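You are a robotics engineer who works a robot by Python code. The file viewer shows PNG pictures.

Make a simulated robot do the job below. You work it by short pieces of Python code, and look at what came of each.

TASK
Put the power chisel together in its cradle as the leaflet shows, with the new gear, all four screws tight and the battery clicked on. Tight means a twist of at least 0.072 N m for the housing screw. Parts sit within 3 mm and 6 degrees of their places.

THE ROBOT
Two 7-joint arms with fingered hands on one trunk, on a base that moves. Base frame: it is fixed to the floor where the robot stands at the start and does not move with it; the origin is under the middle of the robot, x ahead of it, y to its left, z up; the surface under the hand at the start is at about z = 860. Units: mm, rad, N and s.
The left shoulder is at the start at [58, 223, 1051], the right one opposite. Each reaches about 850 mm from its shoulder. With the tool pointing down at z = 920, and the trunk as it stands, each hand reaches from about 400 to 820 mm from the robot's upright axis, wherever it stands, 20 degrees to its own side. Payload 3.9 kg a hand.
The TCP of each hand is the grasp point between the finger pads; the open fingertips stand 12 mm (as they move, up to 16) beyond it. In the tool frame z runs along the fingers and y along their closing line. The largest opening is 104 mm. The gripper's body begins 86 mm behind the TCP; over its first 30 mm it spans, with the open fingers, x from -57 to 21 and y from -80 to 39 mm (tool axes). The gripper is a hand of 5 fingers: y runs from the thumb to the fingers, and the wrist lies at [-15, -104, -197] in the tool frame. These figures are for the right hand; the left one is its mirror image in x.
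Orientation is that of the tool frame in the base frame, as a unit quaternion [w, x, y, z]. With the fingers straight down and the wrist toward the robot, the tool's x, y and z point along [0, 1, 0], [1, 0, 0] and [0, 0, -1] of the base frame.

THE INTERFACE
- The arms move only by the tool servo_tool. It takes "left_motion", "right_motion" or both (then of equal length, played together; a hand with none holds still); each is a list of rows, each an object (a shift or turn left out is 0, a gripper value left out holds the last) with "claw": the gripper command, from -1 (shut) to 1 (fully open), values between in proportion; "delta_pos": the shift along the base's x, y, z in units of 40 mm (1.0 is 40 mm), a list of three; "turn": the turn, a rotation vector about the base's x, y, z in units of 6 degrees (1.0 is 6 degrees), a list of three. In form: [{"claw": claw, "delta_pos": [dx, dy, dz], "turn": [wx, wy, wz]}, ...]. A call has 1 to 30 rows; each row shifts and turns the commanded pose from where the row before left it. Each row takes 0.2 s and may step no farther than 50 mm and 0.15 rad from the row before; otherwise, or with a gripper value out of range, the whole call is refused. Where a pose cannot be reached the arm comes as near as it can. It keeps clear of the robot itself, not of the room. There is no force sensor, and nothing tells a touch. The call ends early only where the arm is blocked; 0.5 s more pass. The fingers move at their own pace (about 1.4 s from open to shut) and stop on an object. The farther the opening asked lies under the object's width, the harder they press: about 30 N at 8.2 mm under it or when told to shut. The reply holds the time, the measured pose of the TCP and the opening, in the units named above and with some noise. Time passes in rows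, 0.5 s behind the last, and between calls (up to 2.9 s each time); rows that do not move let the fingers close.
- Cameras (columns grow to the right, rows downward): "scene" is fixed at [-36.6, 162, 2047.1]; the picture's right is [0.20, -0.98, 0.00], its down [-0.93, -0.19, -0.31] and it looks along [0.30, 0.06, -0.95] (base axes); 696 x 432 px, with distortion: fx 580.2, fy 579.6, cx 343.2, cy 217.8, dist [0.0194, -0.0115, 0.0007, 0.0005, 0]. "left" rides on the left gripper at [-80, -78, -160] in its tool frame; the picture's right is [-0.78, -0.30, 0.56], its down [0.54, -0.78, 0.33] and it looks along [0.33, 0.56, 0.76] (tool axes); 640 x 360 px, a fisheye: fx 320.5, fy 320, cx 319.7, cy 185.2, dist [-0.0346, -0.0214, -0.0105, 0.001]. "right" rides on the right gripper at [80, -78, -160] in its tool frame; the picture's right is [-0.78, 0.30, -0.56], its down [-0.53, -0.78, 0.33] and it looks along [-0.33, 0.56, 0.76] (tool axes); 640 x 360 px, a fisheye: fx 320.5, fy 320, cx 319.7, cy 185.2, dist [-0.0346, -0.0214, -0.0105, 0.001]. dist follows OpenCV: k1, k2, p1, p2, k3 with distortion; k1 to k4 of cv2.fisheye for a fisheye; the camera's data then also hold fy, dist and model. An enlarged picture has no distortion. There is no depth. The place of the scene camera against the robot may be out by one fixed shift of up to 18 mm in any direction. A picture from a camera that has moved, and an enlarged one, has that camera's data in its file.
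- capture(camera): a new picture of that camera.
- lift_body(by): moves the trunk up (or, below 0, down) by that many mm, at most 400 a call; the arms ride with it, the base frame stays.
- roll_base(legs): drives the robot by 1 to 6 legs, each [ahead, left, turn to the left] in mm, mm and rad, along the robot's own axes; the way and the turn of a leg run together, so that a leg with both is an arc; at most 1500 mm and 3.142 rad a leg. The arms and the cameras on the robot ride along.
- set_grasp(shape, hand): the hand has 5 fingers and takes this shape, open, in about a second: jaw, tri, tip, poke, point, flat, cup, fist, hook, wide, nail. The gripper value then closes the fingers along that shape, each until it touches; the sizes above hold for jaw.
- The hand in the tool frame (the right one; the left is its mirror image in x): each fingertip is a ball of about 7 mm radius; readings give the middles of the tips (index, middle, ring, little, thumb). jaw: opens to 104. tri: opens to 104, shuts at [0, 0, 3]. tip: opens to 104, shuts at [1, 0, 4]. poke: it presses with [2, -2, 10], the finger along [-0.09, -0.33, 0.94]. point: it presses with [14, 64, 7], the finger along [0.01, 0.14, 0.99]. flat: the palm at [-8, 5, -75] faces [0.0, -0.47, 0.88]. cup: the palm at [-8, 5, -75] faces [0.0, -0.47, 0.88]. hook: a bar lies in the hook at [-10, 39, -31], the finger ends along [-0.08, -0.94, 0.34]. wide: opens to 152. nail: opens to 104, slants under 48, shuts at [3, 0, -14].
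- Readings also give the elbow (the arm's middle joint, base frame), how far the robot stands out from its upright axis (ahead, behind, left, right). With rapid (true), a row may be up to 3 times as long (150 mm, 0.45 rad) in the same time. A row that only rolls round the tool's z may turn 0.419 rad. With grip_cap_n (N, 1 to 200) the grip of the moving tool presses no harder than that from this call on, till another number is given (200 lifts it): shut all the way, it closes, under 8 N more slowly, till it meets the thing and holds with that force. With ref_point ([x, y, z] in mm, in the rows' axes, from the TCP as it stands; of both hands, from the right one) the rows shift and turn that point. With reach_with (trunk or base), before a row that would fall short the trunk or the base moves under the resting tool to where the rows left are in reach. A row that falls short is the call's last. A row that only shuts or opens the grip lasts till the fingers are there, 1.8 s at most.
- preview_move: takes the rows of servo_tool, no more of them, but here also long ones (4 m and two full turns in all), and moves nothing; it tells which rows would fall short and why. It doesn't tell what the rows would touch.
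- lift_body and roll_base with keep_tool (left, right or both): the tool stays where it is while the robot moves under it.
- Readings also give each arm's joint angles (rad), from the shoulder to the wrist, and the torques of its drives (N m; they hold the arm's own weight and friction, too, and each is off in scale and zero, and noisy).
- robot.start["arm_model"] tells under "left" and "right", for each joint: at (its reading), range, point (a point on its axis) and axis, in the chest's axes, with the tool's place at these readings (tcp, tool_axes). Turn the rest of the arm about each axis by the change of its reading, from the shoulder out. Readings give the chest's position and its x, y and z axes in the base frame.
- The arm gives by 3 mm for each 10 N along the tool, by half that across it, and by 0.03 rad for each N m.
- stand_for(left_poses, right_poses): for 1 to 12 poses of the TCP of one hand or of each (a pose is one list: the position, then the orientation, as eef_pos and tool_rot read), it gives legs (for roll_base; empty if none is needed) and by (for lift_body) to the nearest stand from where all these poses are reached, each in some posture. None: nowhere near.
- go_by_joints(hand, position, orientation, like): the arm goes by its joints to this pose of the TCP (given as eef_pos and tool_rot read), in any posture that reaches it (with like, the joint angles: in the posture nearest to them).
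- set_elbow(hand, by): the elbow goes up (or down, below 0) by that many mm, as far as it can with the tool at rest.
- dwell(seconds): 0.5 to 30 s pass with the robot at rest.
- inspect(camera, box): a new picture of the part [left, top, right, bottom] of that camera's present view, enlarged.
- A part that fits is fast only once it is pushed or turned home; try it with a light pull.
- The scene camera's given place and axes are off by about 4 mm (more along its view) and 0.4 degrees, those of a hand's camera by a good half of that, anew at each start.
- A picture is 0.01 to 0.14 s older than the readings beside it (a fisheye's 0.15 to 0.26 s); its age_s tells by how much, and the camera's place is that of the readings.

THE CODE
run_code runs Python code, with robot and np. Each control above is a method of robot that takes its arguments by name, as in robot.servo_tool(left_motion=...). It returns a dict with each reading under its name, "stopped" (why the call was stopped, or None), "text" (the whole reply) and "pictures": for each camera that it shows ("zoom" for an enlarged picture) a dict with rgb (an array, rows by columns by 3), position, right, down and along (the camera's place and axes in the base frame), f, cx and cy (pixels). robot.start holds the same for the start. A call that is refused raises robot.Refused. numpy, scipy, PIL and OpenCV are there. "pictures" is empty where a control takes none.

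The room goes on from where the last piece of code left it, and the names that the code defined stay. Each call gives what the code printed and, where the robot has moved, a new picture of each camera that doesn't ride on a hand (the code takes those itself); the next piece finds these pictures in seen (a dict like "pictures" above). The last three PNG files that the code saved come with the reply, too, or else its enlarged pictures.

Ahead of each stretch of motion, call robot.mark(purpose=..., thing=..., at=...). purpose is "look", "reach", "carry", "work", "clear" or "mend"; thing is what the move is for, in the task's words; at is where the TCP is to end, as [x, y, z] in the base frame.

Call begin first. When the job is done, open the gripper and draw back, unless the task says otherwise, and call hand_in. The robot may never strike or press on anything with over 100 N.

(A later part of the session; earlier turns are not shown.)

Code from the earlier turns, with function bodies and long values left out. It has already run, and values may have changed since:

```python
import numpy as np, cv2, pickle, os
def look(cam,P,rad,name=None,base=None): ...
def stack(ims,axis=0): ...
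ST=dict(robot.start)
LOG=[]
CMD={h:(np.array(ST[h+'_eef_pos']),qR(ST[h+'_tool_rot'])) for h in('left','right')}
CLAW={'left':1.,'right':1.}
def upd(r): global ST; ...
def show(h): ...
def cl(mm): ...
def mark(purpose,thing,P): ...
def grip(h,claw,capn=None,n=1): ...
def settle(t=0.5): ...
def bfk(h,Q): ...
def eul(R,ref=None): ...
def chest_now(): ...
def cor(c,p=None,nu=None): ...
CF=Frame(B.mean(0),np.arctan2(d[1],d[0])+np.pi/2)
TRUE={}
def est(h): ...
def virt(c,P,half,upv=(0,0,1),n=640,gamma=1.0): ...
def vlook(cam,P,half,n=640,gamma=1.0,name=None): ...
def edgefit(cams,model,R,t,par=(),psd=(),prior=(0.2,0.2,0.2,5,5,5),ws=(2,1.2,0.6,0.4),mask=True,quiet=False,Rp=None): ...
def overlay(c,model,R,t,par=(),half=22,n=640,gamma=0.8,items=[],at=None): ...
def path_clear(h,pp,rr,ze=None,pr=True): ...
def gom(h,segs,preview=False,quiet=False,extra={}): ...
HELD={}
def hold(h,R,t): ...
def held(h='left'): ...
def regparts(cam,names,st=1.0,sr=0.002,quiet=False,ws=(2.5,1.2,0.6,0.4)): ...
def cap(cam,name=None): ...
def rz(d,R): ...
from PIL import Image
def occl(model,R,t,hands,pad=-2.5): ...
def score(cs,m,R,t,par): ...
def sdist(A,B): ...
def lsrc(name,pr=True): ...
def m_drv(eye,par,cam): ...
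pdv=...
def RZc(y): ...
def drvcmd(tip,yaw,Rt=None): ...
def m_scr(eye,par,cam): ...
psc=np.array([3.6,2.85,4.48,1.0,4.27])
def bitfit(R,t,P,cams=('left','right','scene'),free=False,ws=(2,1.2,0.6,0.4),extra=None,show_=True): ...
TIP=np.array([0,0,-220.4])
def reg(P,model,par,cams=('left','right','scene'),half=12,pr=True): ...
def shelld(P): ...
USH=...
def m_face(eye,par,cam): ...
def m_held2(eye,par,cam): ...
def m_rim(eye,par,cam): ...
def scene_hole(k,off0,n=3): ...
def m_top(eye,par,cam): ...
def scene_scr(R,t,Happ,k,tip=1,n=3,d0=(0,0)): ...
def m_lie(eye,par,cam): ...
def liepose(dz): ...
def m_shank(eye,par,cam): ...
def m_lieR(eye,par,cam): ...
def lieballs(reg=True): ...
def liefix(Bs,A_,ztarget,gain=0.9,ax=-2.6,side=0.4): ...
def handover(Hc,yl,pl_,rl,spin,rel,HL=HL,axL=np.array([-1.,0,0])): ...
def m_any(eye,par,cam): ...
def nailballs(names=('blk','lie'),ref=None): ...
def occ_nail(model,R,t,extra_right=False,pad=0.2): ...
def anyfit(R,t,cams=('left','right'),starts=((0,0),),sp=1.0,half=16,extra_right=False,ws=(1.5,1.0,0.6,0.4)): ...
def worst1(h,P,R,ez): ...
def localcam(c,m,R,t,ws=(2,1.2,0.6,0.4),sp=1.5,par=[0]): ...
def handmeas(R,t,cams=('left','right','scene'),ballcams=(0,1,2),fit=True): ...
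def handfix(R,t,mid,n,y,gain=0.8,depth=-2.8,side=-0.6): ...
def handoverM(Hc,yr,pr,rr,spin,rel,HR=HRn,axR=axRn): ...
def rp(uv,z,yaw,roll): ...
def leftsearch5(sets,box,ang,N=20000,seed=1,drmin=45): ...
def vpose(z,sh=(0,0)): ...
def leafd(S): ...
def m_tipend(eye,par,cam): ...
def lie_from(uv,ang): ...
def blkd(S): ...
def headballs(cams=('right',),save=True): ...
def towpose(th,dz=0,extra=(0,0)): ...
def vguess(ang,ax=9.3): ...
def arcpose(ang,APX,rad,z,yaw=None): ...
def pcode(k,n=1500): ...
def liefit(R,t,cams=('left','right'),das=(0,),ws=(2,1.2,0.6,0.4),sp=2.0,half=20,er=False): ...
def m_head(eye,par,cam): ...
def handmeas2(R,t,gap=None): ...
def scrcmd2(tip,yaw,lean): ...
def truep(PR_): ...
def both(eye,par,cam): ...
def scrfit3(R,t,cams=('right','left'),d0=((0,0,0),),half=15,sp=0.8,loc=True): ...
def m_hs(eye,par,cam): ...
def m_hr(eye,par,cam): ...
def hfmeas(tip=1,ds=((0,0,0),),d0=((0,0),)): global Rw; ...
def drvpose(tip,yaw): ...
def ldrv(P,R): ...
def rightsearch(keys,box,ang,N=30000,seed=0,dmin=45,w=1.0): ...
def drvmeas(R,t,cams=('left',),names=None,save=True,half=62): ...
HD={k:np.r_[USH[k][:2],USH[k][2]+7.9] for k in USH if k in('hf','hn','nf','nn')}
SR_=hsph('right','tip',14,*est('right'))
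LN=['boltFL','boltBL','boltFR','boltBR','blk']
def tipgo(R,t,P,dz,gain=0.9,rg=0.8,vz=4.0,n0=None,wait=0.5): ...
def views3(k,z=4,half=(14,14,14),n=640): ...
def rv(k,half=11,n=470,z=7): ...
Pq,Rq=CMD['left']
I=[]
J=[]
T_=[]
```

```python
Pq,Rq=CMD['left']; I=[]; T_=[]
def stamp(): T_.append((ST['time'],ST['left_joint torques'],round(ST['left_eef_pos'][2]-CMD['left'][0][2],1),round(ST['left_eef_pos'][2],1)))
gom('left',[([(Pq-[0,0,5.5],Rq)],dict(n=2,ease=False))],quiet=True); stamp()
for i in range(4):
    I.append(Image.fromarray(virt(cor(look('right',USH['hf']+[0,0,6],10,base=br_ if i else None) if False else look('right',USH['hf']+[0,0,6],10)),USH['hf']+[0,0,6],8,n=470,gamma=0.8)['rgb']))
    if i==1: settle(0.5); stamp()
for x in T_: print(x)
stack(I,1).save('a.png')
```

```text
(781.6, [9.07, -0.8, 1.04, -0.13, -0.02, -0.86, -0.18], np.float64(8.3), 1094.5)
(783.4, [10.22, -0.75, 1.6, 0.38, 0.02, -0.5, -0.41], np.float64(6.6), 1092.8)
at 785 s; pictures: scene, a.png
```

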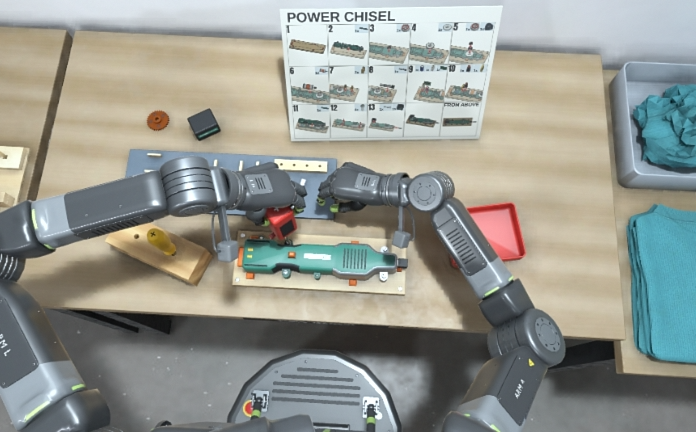

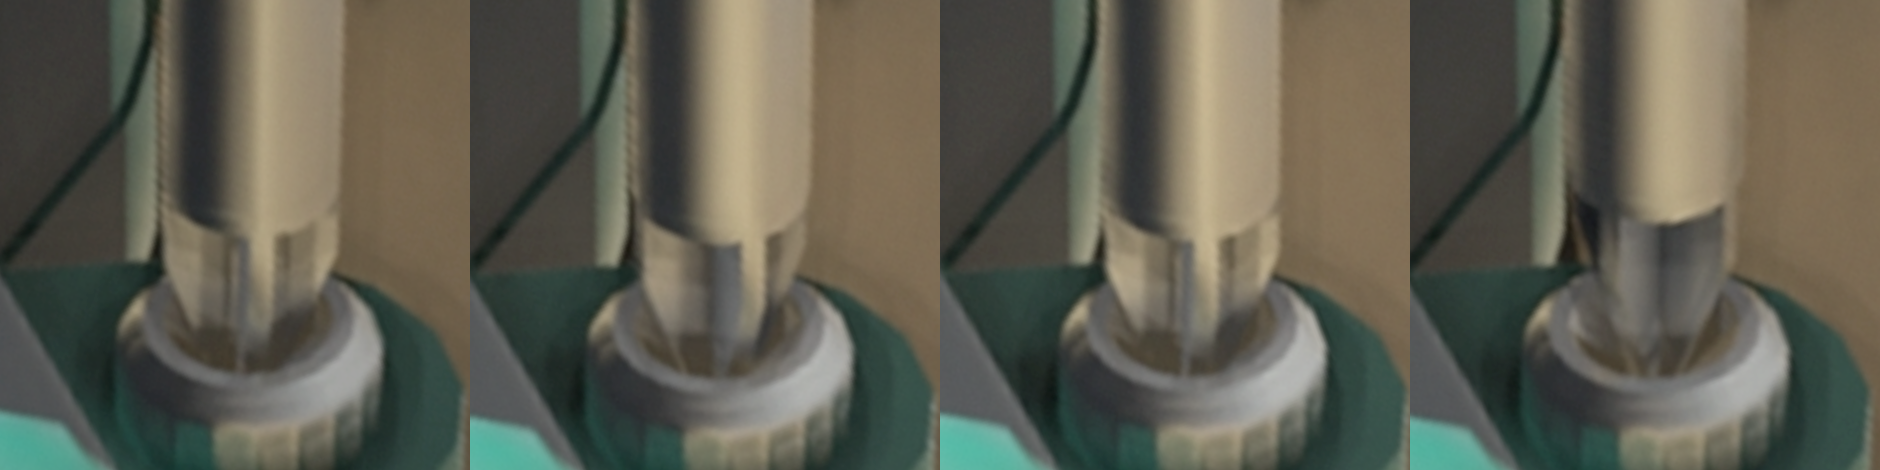

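```python
Pq,Rq=CMD['left']; mark('clear','powered driver',Pq+[0,0,15])
gom('left',[([(Pq+[0,0,15],Rq)],dict(n=3))]); settle()
regparts('left',LN); Ra,ta=drvmeas(*held('left')); Image.open('a.png').save('c.png'); views3('hf',7).save('b.png'); print(ST['left_fingertips'])
```

```text
left t 785.9 uvz [ -66.8    31.38 1102.3 ] yaw -65.00 err [-2.64 -3.11  1.05] [-0.18  0.05 -0.05] open 34.7 tri stopped None
   q [ 1.69  0.72 -1.55  1.97  1.6  -0.99  0.13] tau [14.69 -0.13  7.19 -1.23  0.02  0.87 -0.05] elbow [-447. -114. 1277.]
   tips [[-8.1, 27.4, 3.7], [10.0, 23.3, 3.2], [25.1, -5.3, -64.6], [36.9, -5.0, -70.4], [-3.7, -26.1, 3.4]]
  left true [ -66.26   32.98 1101.48] yaw -65.12 true-cmd [-2.11 -1.52  0.23] boltFL 45/50 boltBL 47/50 boltFR 50/50 boltBR 50/50 blk 14/27
   t 786.4 top in tool [ -1.41  -0.75 -27.93] tip in tool [ -2.18   1.38 192.45] ypr [-53.5    0.01   0.51] tip [-64.7   32.46 909.01] score 231 35.2
[[-8.1, 27.4, 3.7], [8.6, 22.6, 4.2], [25.1, -5.3, -64.6], [36.9, -5.0, -70.4], [-5.7, -25.9, 2.8]]
at 786 s; pictures: scene, a.png, c.png, b.png
```

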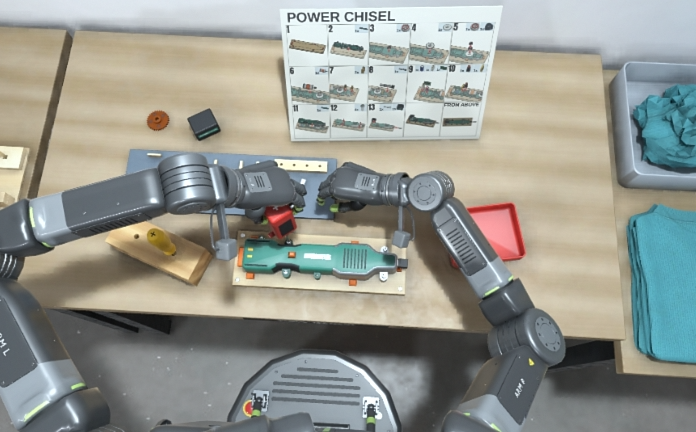

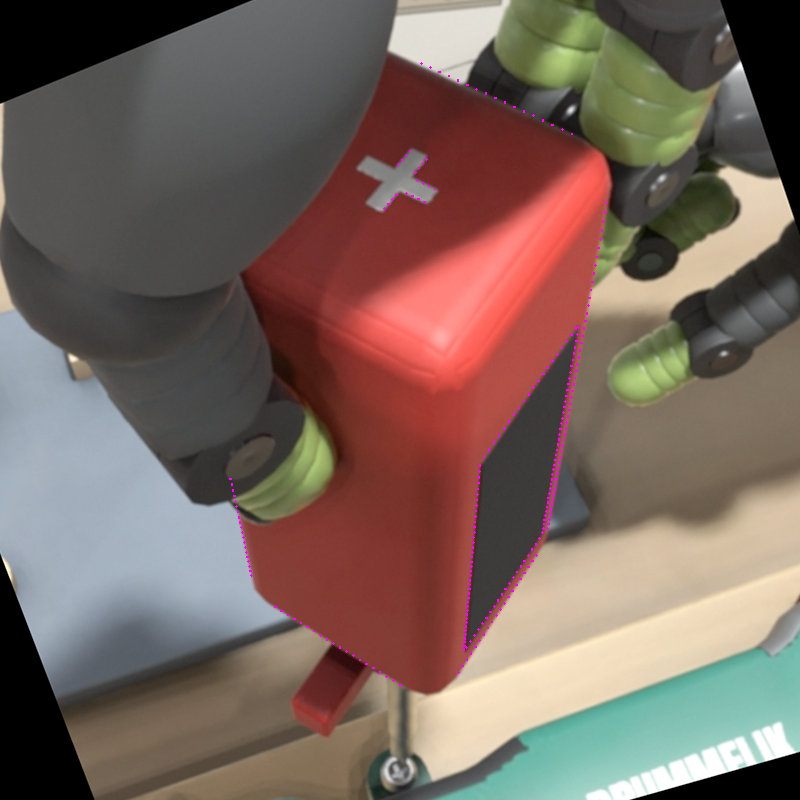

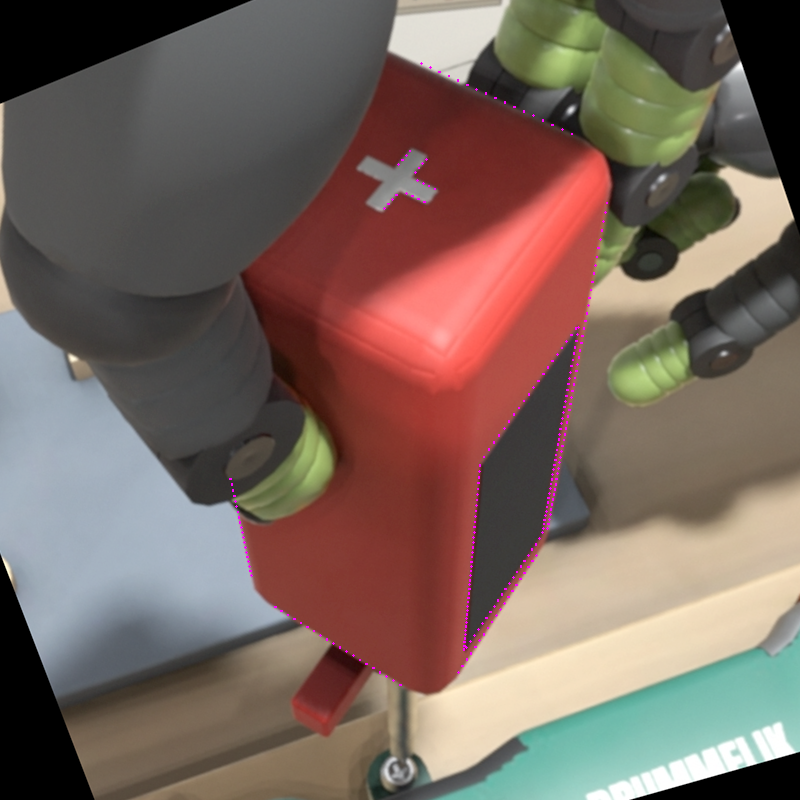

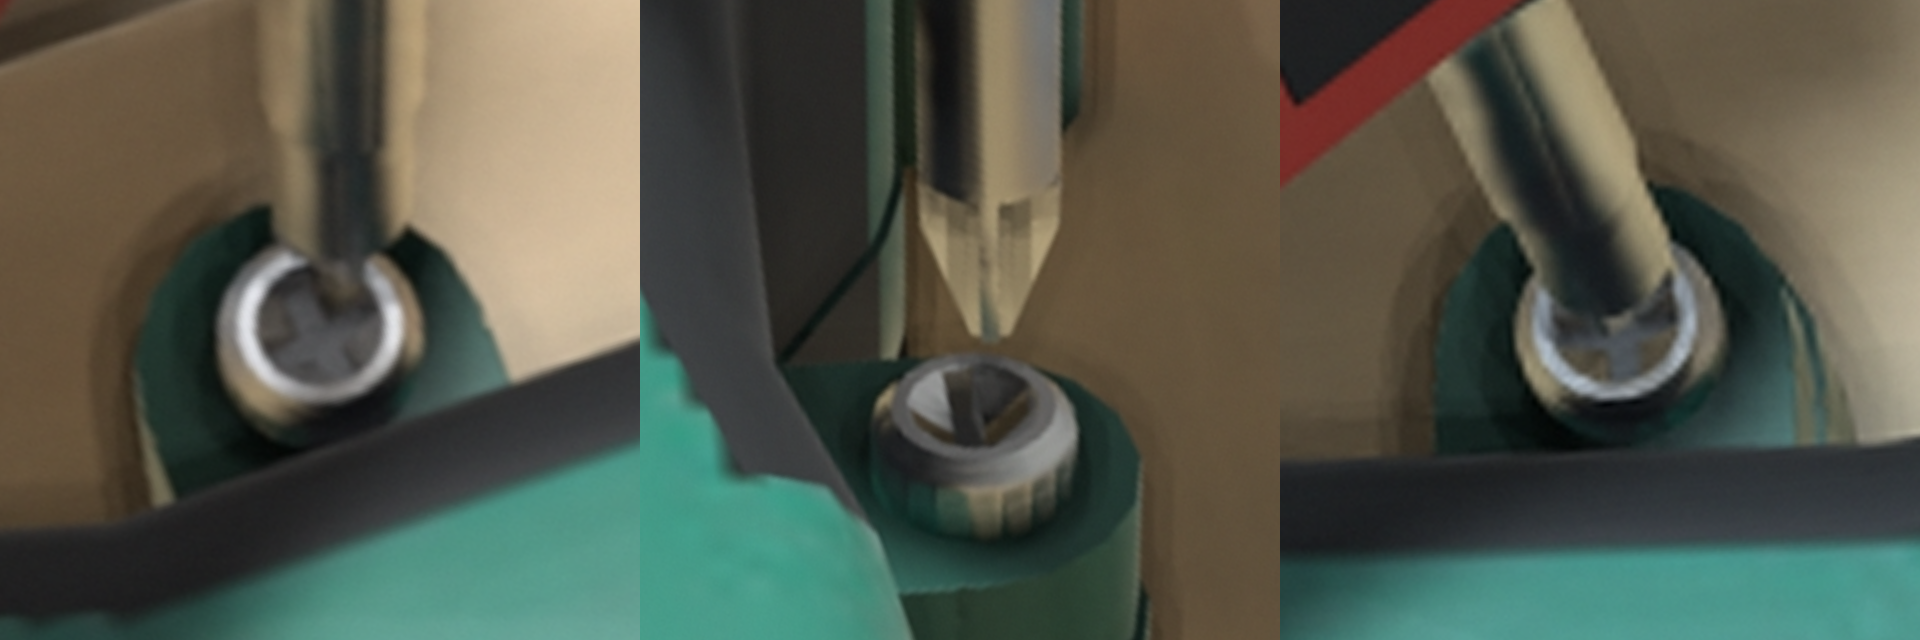

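```python
AM=robot.start['arm_model']['left']; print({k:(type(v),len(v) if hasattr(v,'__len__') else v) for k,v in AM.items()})
_=lsrc('spheres'); _=lsrc('chest_now')
try: _=lsrc('bfk')
except Exception as e: print(e)
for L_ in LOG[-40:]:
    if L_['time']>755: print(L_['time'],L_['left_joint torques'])
```

```text
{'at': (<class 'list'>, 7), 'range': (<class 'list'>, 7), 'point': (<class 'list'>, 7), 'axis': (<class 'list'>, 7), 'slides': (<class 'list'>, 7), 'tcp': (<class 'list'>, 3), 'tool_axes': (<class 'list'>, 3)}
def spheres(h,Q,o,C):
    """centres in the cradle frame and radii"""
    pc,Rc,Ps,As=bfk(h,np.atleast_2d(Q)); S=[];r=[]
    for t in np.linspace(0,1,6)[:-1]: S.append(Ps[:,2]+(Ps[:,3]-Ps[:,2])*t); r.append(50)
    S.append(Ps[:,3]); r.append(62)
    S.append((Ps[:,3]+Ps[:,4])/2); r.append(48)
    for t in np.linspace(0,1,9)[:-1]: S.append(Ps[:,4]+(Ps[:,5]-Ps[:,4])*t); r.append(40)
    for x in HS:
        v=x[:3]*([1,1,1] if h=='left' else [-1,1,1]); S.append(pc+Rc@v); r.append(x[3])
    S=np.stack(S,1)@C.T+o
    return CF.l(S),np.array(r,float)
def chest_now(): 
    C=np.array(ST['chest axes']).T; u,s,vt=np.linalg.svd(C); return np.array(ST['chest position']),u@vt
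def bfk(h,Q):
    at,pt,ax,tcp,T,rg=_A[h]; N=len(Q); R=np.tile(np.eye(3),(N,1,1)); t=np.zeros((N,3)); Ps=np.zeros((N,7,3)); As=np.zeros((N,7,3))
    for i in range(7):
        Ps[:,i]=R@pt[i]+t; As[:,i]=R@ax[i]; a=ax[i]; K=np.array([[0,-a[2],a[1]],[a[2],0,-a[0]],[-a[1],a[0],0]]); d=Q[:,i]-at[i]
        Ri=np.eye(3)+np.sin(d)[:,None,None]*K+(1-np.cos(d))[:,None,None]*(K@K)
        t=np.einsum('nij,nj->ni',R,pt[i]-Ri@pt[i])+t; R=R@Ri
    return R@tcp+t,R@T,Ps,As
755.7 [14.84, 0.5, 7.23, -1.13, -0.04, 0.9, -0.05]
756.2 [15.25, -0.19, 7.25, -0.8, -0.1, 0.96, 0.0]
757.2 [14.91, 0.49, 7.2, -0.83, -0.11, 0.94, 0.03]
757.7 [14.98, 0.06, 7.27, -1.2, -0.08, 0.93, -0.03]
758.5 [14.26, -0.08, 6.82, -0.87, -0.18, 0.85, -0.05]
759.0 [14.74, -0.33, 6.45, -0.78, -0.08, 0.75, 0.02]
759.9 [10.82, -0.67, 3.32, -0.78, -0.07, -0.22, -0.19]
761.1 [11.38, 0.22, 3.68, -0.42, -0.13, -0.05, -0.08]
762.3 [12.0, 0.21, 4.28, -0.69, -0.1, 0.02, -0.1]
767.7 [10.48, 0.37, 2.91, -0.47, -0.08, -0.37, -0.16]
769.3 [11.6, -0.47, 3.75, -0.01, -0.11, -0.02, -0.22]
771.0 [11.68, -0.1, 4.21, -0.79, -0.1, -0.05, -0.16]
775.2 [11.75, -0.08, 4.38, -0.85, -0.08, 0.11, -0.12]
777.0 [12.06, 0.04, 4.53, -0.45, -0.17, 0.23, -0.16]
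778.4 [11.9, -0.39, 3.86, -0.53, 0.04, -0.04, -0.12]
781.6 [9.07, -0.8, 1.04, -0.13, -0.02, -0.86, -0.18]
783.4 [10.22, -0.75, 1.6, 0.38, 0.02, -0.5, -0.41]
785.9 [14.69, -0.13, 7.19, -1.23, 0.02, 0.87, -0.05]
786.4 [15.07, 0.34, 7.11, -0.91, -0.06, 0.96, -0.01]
at 786 s; pictures: none, as the robot has not moved
```

```python
def wrenchJ(q,tip_tool=np.array([-1.8,-0.5,194.])):
    pc,Rc,Ps,As=bfk('left',np.atleast_2d(q)); o,C=chest_now(); tip=C@(pc[0]+Rc[0]@tip_tool)+o; P=Ps[0]@C.T+o; A=As[0]@C.T
    return np.c_[np.cross(A,(tip-P)/1000.)@CF.R,A[:,2]]   # tau change = -J @ (F on tip, Mz on the tool)
q=np.array(ST['left_joint angles']); J=wrenchJ(q); print(J.round(3))
sg=np.array([0.35,0.35,0.25,0.25,0.05,0.05,0.035])
rows=[(L_['time'],np.array(L_['left_joint torques'])) for L_ in LOG[-40:] if L_['time']>755]
tau0=np.mean([t for tt,t in rows if tt<758 or tt>785],0); print(tau0,np.std([t for tt,t in rows if tt<758 or tt>785],0))
W=np.linalg.pinv(J/sg[:,None]); print('sd',np.linalg.norm(W,axis=1))
for tt,t in rows: w=-W@((t-tau0)/sg); print(tt,w.round(3),'res',(((t-tau0)+J@w)/sg).round(1))
```

```text
[[-0.    0.34  0.4  -0.  ]
 [-0.36  0.18  0.02  0.99]
 [ 0.29  0.21  0.4  -0.09]
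 [ 0.1  -0.37 -0.05 -0.99]
 [ 0.12 -0.38  0.   -0.05]
 [ 0.37  0.12  0.1  -0.09]
 [ 0.08 -0.13  0.01  0.8 ]]
[14.96  0.18  7.21 -1.02 -0.06  0.93 -0.02] [0.18 0.28 0.05 0.18 0.04 0.03 0.03]
sd [0.21 0.14 0.61 0.05]
755.7 [ 0.11  0.05 -0.11  0.03] res [-0.4  0.9  0.1 -0.6  0.3  0.1 -0.2]
756.2 [-0.05 -0.07 -0.13 -0.01] res [ 0.6 -1.1 -0.2  1.  -0.4 -0.1  0.3]
757.2 [-0.05 -0.1   0.14 -0.07] res [-0.1  0.7  0.1  1.1 -0.2  0.1  0.1]
757.7 [ 0.03 -0.06 -0.09  0.  ] res [-0.1 -0.4  0.1 -0.6  0.1 -0.1 -0.1]
758.5 [-0.17 -0.32  1.65 -0.01] res [-0.4 -0.6  0.6  0.7 -0.3 -0.2  0.2]
759.0 [ 0.02  0.02  1.53 -0.05] res [ 1.2 -1.5 -0.5  0.8 -0.4 -0.1  0.3]
759.9 [0.31 0.11 9.87 0.09] res [-0.4 -1.8  0.6 -1.3  0.1 -0.3 -0. ]
761.1 [ 0.2  -0.03  8.84 -0.04] res [-0.1  0.3  0.2  1.  -0.2  0.   0.1]
762.3 [ 0.45  0.09  7.1  -0.  ] res [-0.2  0.1  0.2  0.1 -0.  -0.   0. ]
767.7 [ 0.55  0.18 10.51  0.04] res [-0.6  0.8  0.3  0.1  0.1  0.1 -0.1]
769.3 [0.16 0.03 8.68 0.16] res [ 0.4 -1.   0.1  1.8 -0.6 -0.2  0.4]
771.0 [0.52 0.1  7.51 0.06] res [-0.6 -0.7  0.6 -0.7  0.  -0.2 -0. ]
775.2 [0.15 0.02 7.36 0.03] res [-0.7 -0.4  0.6 -0.8  0.1 -0.1 -0.1]
777.0 [-0.01 -0.23  7.12  0.07] res [-0.3  0.1  0.4  1.  -0.3 -0.   0.1]
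778.4 [0.34 0.42 7.78 0.08] res [ 0.6 -1.1 -0.3 -0.3 -0.  -0.1  0.1]
781.6 [ 0.56  0.41 14.86  0.06] res [ 0.6 -2.1 -0.1  0.2 -0.3 -0.3  0.3]
783.4 [ 0.23  0.35 13.07  0.39] res [ 1.8 -0.8 -1.2  1.2 -0.3  0.   0.3]
785.9 [0.06 0.2  0.13 0.06] res [-0.4 -0.7  0.3 -1.4  0.2 -0.1 -0.1]
786.4 [-0.09 -0.02  0.07 -0.01] res [ 0.4  0.5 -0.4  0.4 -0.   0.1  0. ]
at 786 s; pictures: none, as the robot has not moved
```

```python
hold('left',Ra,ta); mark('mend','powered driver',CMD['left'][0])
r=upd(robot.servo_tool(left_motion=[{'delta_pos':[0.,0.,0.]}]*2,grip_cap_n=12)); show('left')
regparts('left',LN,quiet=True); Ra,ta=drvmeas(*held('left'))
```

```text
left t 787.3 uvz [ -66.8    31.38 1101.  ] yaw -65.14 err [-2.64 -3.11 -0.25] [-0.18  0.05 -0.19] open 35.4 tri stopped None
   q [ 1.69  0.72 -1.55  1.97  1.6  -0.99  0.13] tau [15.31  0.31  7.34 -0.81 -0.07  0.94  0.01] elbow [-447. -114. 1277.]
   tips [[-8.1, 27.4, 3.7], [8.6, 22.1, 2.9], [25.1, -5.3, -64.6], [36.9, -5.0, -70.4], [-6.1, -26.5, 2.7]]
   t 787.3 top in tool [ -2.48  -0.84 -27.74] tip in tool [ -3.18   1.03 192.65] ypr [-51.2    0.01   0.44] tip [-64.68  31.13 908.6 ] score 226 35.4
at 787 s; pictures: scene, a.png
```

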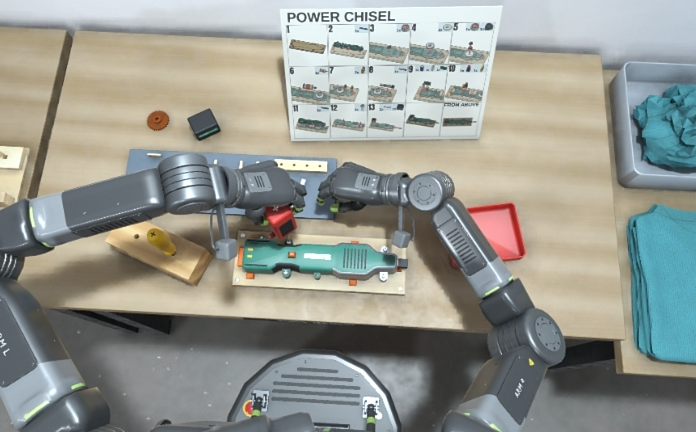

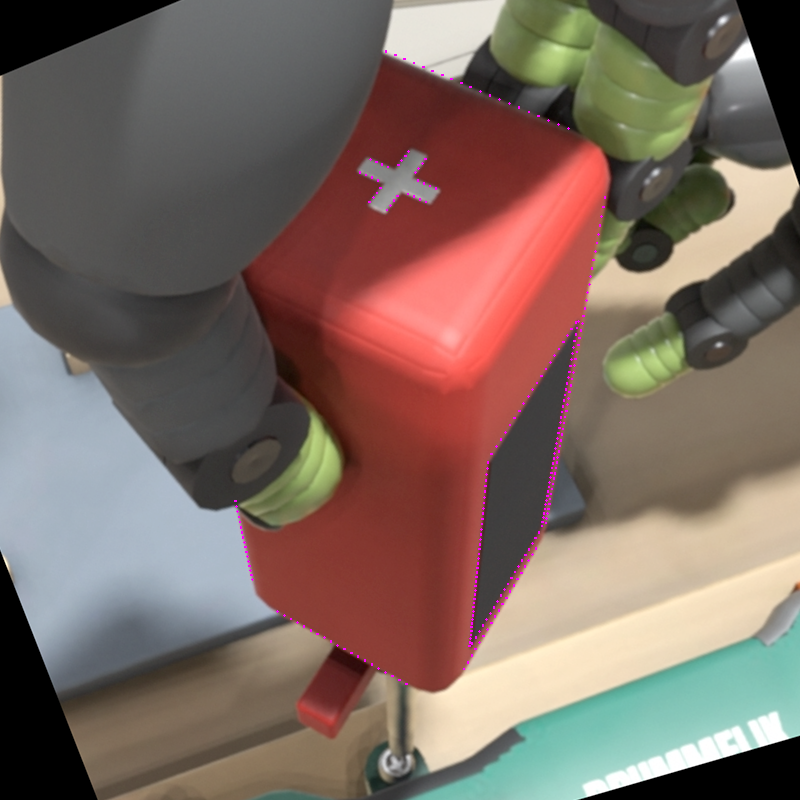

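```python
hold('left',Ra,ta)
r=upd(robot.servo_tool(left_motion=[{'claw':cl(31)}],grip_cap_n=10)); show('left')
regparts('left',LN,quiet=True); Ra,ta=drvmeas(*held('left'))
```

```text
left t 787.8 uvz [ -66.8    31.38 1101.  ] yaw -65.14 err [-2.64 -3.11 -0.25] [-0.18  0.05 -0.19] open 37.0 tri stopped None
   q [ 1.69  0.72 -1.55  1.97  1.6  -0.99  0.13] tau [15.04  0.06  7.25 -0.87 -0.08  0.93  0.  ] elbow [-447. -114. 1277.]
   tips [[-8.5, 28.2, 4.1], [8.6, 22.1, 2.9], [25.1, -5.3, -64.6], [36.9, -5.0, -70.4], [-6.6, -25.2, 3.2]]
   t 787.8 top in tool [ -2.43  -1.15 -27.65] tip in tool [ -3.94   1.81 192.72] ypr [-49.98  -0.27   0.67] tip [-63.68  30.82 908.5 ] score 215 37.0
at 788 s; pictures: scene, a.png
```

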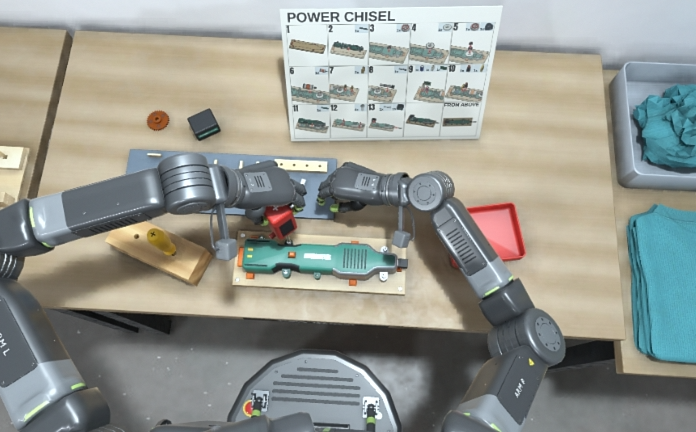

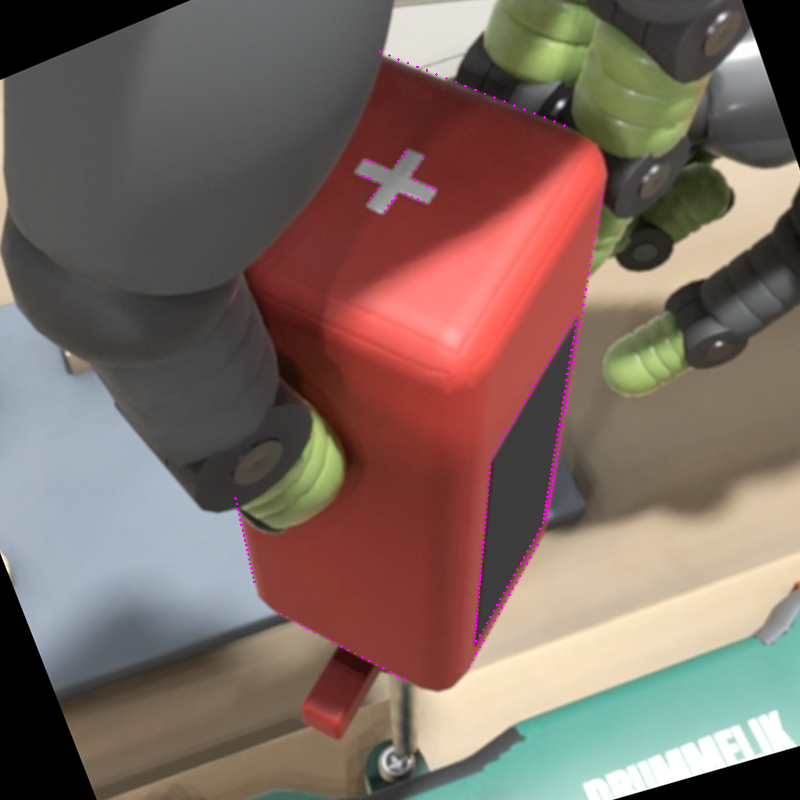

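```python
HD2={k:USH[k]+[0,0,4.3] for k in HD}
reg(HD2['hf'],m_scr,psc); Ra,ta=bitfit(Ra,ta,HD2['hf']); print(ST['time'],cap('left').get('age_s'))
```

```text
left 55 [-0.66 -0.26]   right 46 [1.1  0.94]   scene 52 [ 0.4  -0.65]
tip - target [ 2.14 -0.9   4.41] ypr [-50.06  -0.21   0.64] [-8.5, 28.2, 4.1] [-6.6, -25.2, 3.2]
787.8 0.231
at 788 s; pictures: a.png
```

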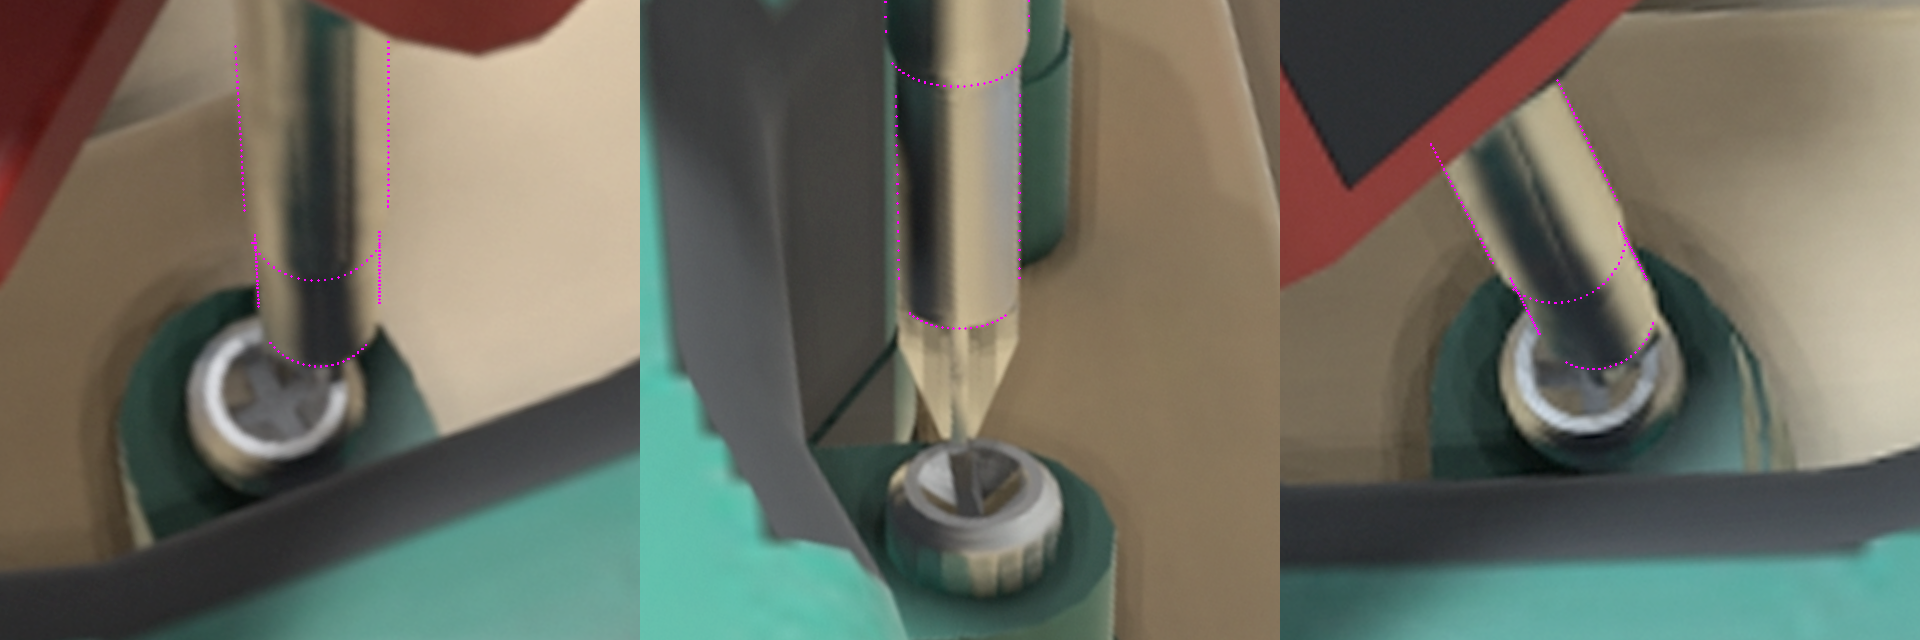

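```python
hold('left',Ra,ta); Pq,Rq=CMD['left']; e=CF.R@np.array([-2.0,0.85,0]); mark('mend','powered driver',Pq+e-[0,0,7])
gom('left',[([(Pq+e-[0,0,2.0],Rq)],dict(n=1)),([(Pq+e-[0,0,7.0],Rq)],dict(n=1))])
regparts('left',LN,quiet=True); Ra,ta=drvmeas(*held('left'),save=False); views3('hf',7).save('a.png')
```

```text
left t 788.7 uvz [ -68.54   32.64 1094.4 ] yaw -65.14 err [-2.38 -2.7   0.15] [-0.18  0.05 -0.19] open 37.4 tri stopped None
   q [ 1.67  0.73 -1.55  1.97  1.59 -0.98  0.13] tau [14.94  0.74  7.19 -0.68 -0.09  0.95  0.02] elbow [-449. -118. 1278.]
   tips [[-8.5, 28.2, 4.1], [8.6, 22.1, 2.9], [25.1, -5.3, -64.6], [36.9, -5.0, -70.4], [-6.9, -26.9, 3.0]]
   t 788.7 top in tool [ -2.34  -1.32 -28.06] tip in tool [ -4.76   2.32 192.29] ypr [-49.81  -0.56   0.75] tip [-65.51  30.81 902.73] score 220 37.4
at 789 s; pictures: scene, a.png
```

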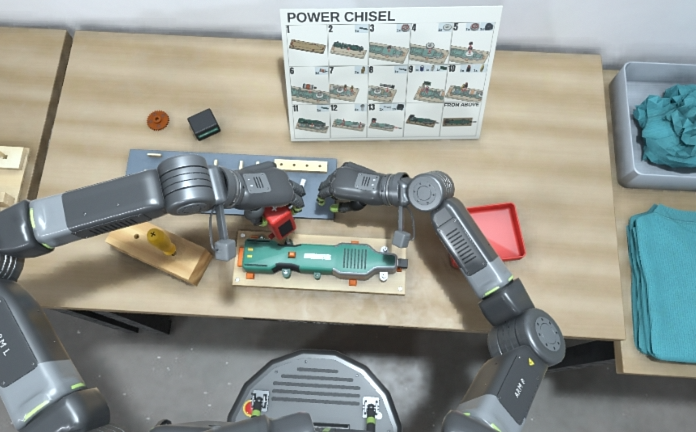

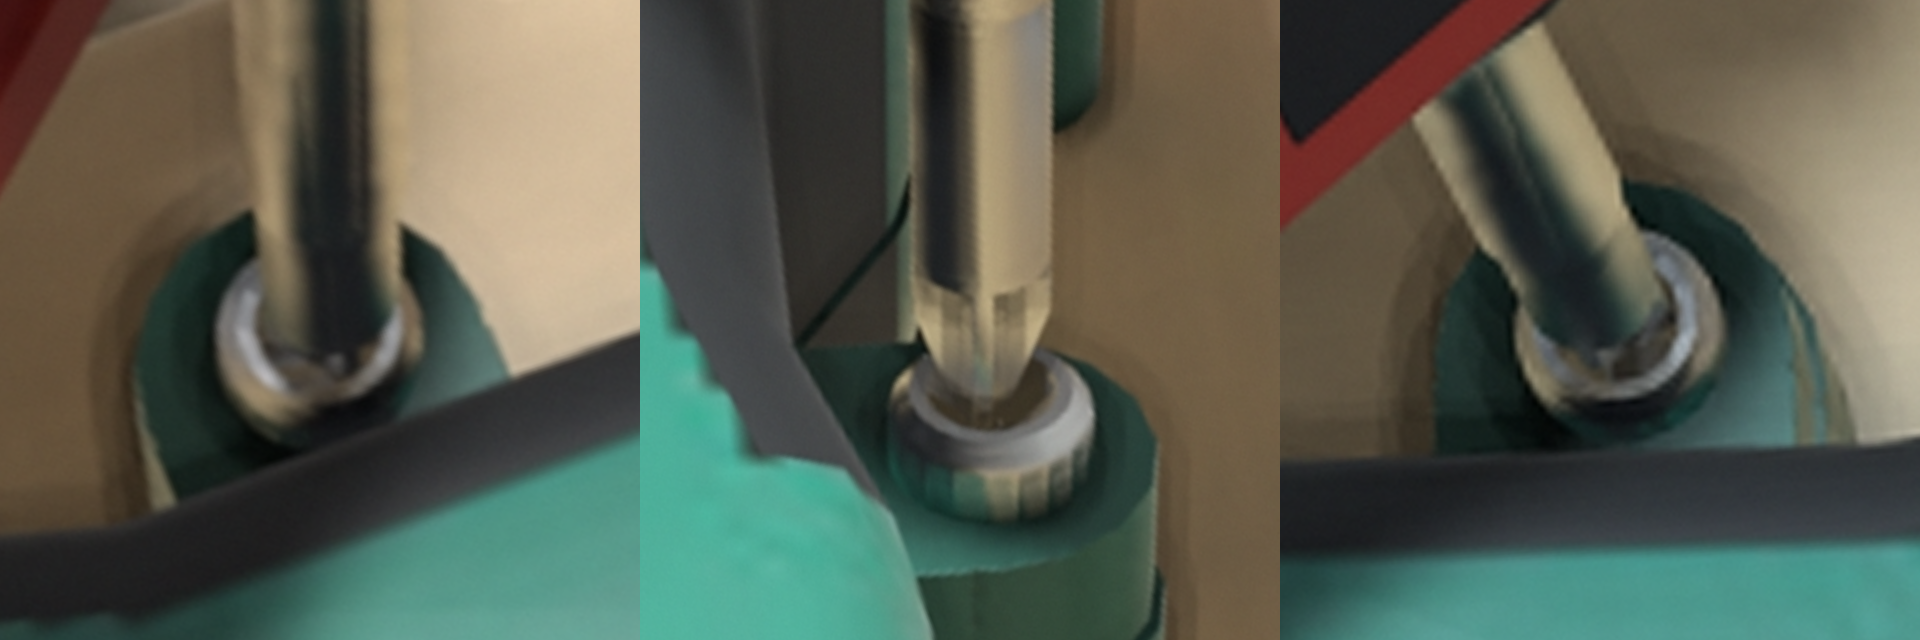

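```python
hold('left',Ra,ta)
grip('left',cl(39.0),200)
regparts('left',LN,quiet=True); 
def drvmeas2(R,t,dys=(0,)):
    c=cor(look('left',t+R@[0,0,-50],66)); best=None
    for dy in dys:
        R0_=rz(dy,R); m=occl(m_drv,R0_,t,['left'],pad=2); Ra,ta,_=edgefit([c],m,R0_,t,pdv,psd=[.005]*12,prior=(.02,.02,.06,2,2,2),ws=(3,2,1.2,0.7,0.4),quiet=True); sc=score([c],m,Ra,ta,pdv)
        if best is None or sc>best[0]: best=(sc,Ra,ta,m)
    sc,Ra,ta,m=best; pe_,Re_=est('left'); print('   t %.1f top in tool'%ST['time'],Re_.T@(ta-pe_),'tip in tool',Re_.T@(ta+Ra@TIP-pe_),'ypr',eul(Ra),'tip',CF.l(ta+Ra@TIP),'score %.0f'%sc,ST['left_opening'])
    overlay(c,m,Ra,ta,pdv,half=60,n=700,at=ta+Ra@[0,0,-50]).save('b.png'); return Ra,ta
Ra,ta=drvmeas2(*held('left'),dys=(0,-4,-8,-12,-15)); views3('hf',7).save('a.png')
```

```text
left t 789.3 uvz [ -68.35   32.51 1094.2 ] yaw -65.14 err [-2.2  -2.83 -0.05] [-0.18  0.05 -0.19] open 40.4 tri stopped None
   q [ 1.67  0.73 -1.55  1.97  1.59 -0.98  0.13] tau [13.8  -0.58  6.12 -0.97  0.02  0.61 -0.08] elbow [-449. -118. 1278.]
   tips [[-8.1, 28.9, 3.7], [8.8, 24.2, 4.6], [25.1, -5.3, -64.6], [36.9, -5.0, -70.4], [-6.7, -29.3, 3.8]]
   t 789.3 top in tool [ -2.58  -1.5  -27.69] tip in tool [ -3.28   2.22 192.67] ypr [-49.96  -0.13   0.94] tip [-65.77  31.95 901.69] score 209 40.4
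at 789 s; pictures: scene, b.png, a.png
```

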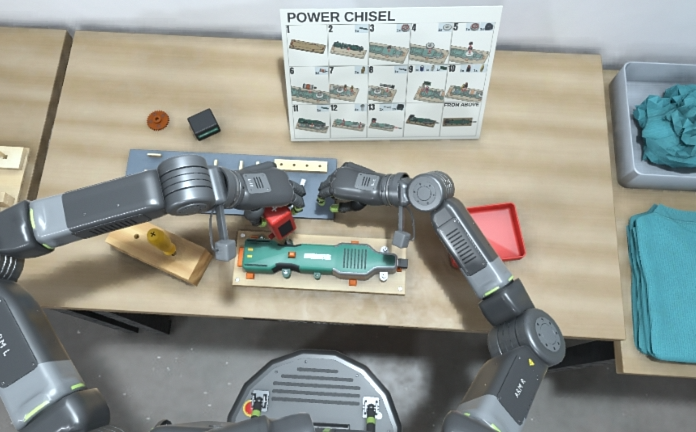

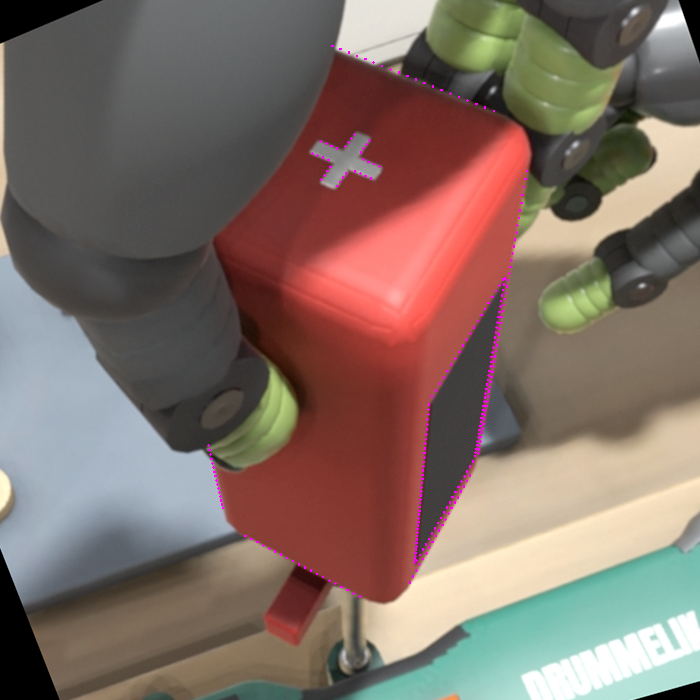

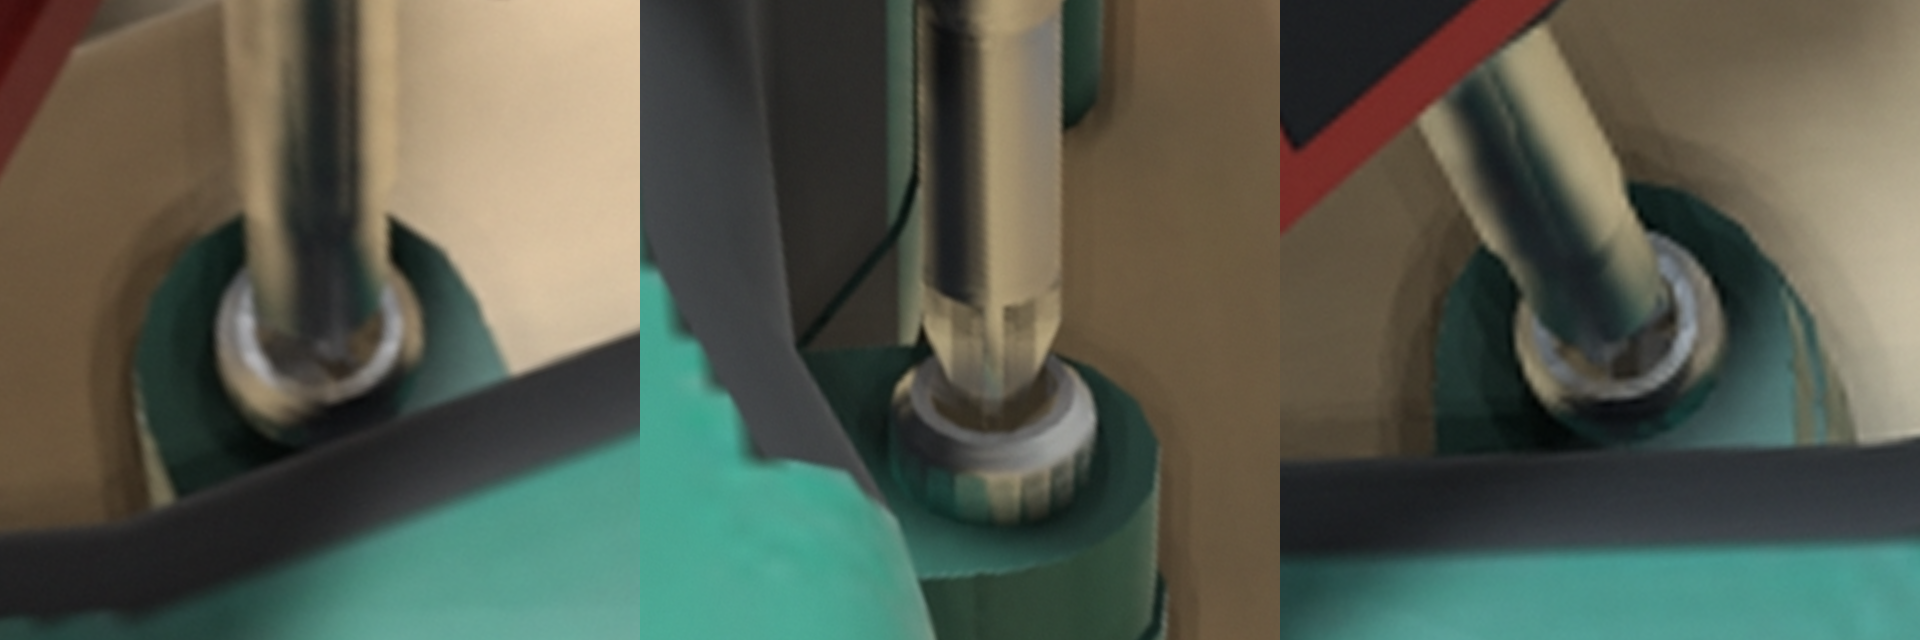

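```python
hold('left',Ra,ta)
r=upd(robot.servo_tool(left_motion=[{'claw':cl(43.5)},{'claw':cl(31)}],grip_cap_n=200)); CLAW['left']=cl(31); show('left')
regparts('left',LN,quiet=True); Ra,ta=drvmeas2(*held('left'),dys=(0,-4,-8,-12,-15)); views3('hf',7).save('a.png')
```

```text
left t 790.6 uvz [ -69.21   32.13 1092.6 ] yaw -65.14 err [-3.06 -3.21 -1.65] [-0.18  0.05 -0.19] open 33.9 tri stopped None
   q [ 1.67  0.73 -1.55  1.97  1.59 -0.98  0.13] tau [14.58  0.03  6.18 -0.76 -0.02  0.65 -0.02] elbow [-449. -118. 1278.]
   tips [[-9.2, 27.4, 4.0], [10.8, 22.4, 3.0], [25.9, -6.6, -61.1], [36.1, -7.7, -66.2], [-3.9, -26.2, 2.7]]
   t 790.6 top in tool [ -1.03  -0.49 -28.81] tip in tool [ -3.49   2.3  191.56] ypr [-54.6   -0.47   0.59] tip [-65.7   32.23 902.21] score 237 33.9
at 791 s; pictures: scene, b.png, a.png
```

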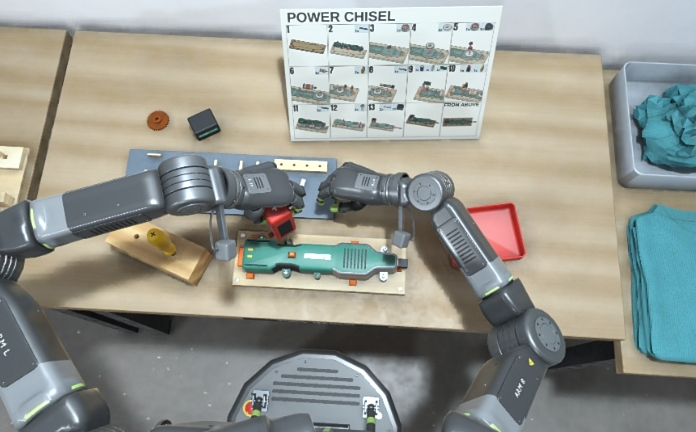

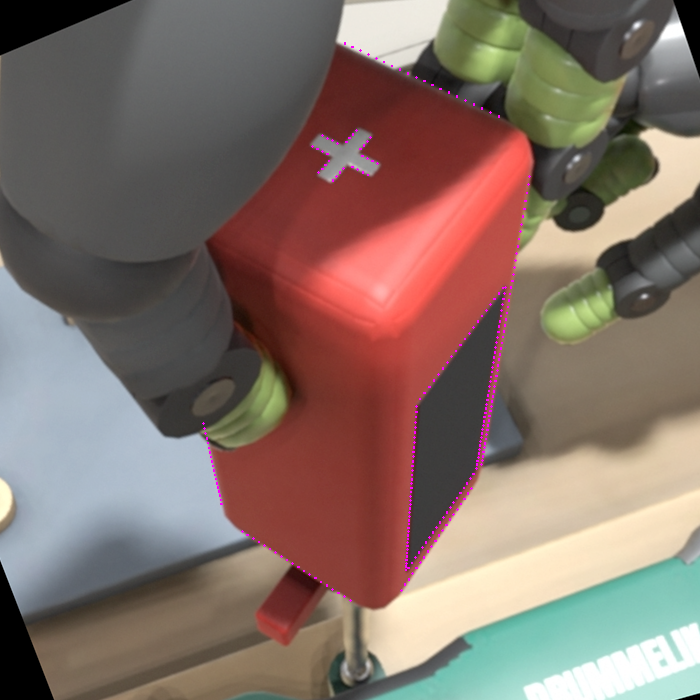

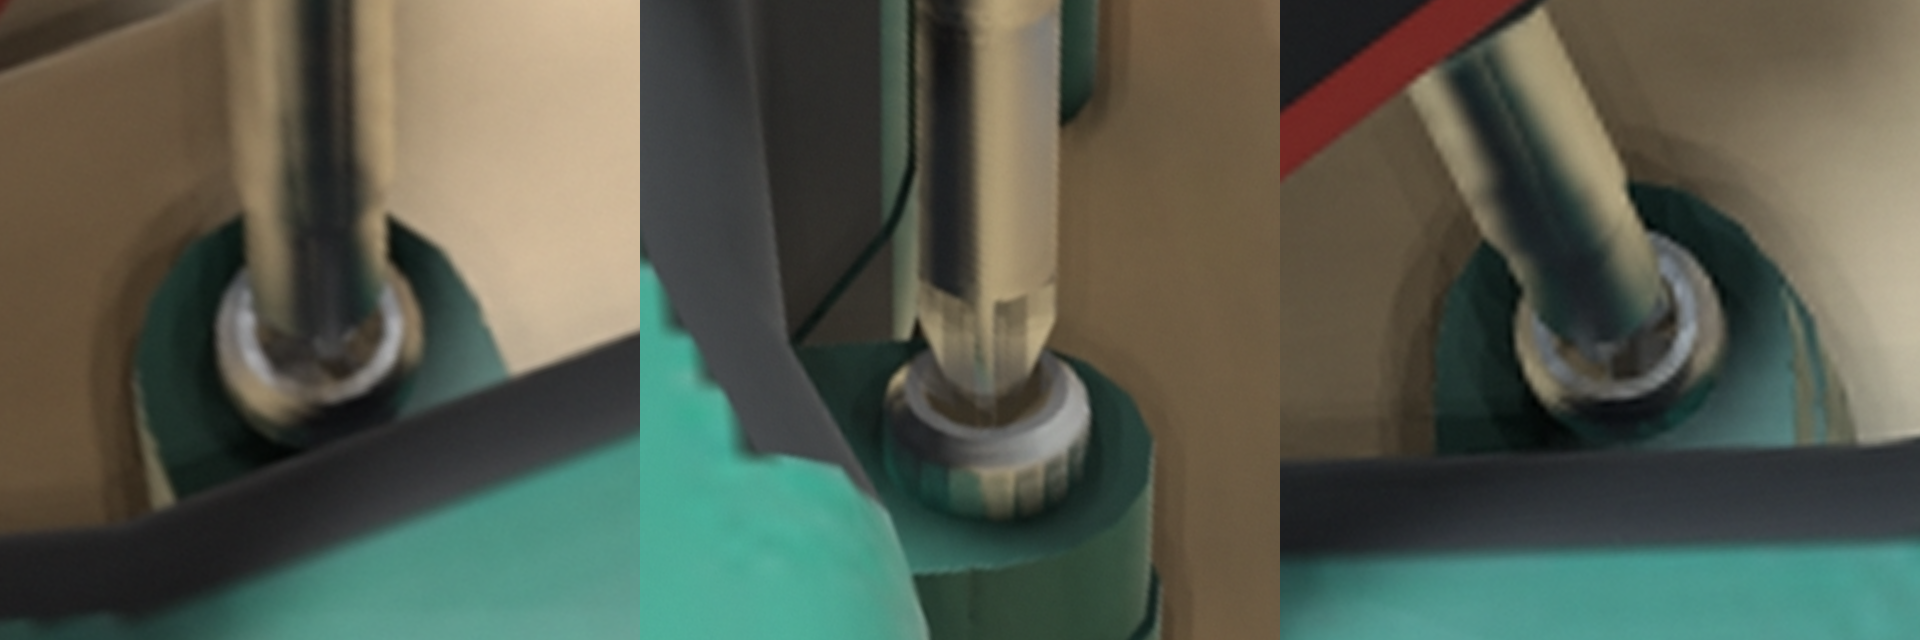

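```python
hold('left',Ra,ta); Pq,Rq=CMD['left']; Rt=RZc(eul(Ra)[0])
segs=[([(Pq+[0,0,14],Rq),drvcmd(HD['hf']+CF.R@[-2,-8,31],0,Rt),drvcmd(HD['hn']+CF.R@[-2,10,32],0,Rt),drvcmd(HD['hn']+CF.R@[0,-0.5,20],0,Rt),drvcmd(HD['hn']+CF.R@[0,-0.5,9],0,Rt)],dict(vmax=18))]
pl,rl_=gom('left',segs,preview=True); ol=path_clear('left',pl,rl_); tips=np.array([p+TRUE['left'][0]+r@(HELD['left'][1]+HELD['left'][0]@TIP) for p,r in zip(pl,rl_)]); print(CF.l(tips).round(0)); print('shell',shelld(tips).round(0))
print([round(float(sdist(ldrv(p,r),SR_))) for p,r in zip(pl,rl_)])
```

```text
8 rows: every row is in reach
clr [174. 178. 186. 193. 192. 194. 194. 189. 186.] 
margin [0.56 0.56 0.56 0.53 0.47 0.41 0.35 0.33 0.33] 
elbow z [1277. 1281. 1289. 1296. 1298. 1300. 1300. 1295. 1292.] 
q end [ 1.73  0.77 -1.55  2.19  1.53 -1.01  0.34]
[[-66.  33. 902.]
 [-66.  33. 911.]
 [-67.  31. 928.]
 [-69.  21. 939.]
 [-69.   3. 940.]
 [-69. -14. 940.]
 [-67. -29. 935.]
 [-67. -33. 923.]
 [-67. -33. 917.]]
shell [11. 11. 11. 15. 11. 13. 14. 10. 10.]
[62, 63, 67, 78, 92, 107, 118, 119, 118]
at 791 s; pictures: scene
```

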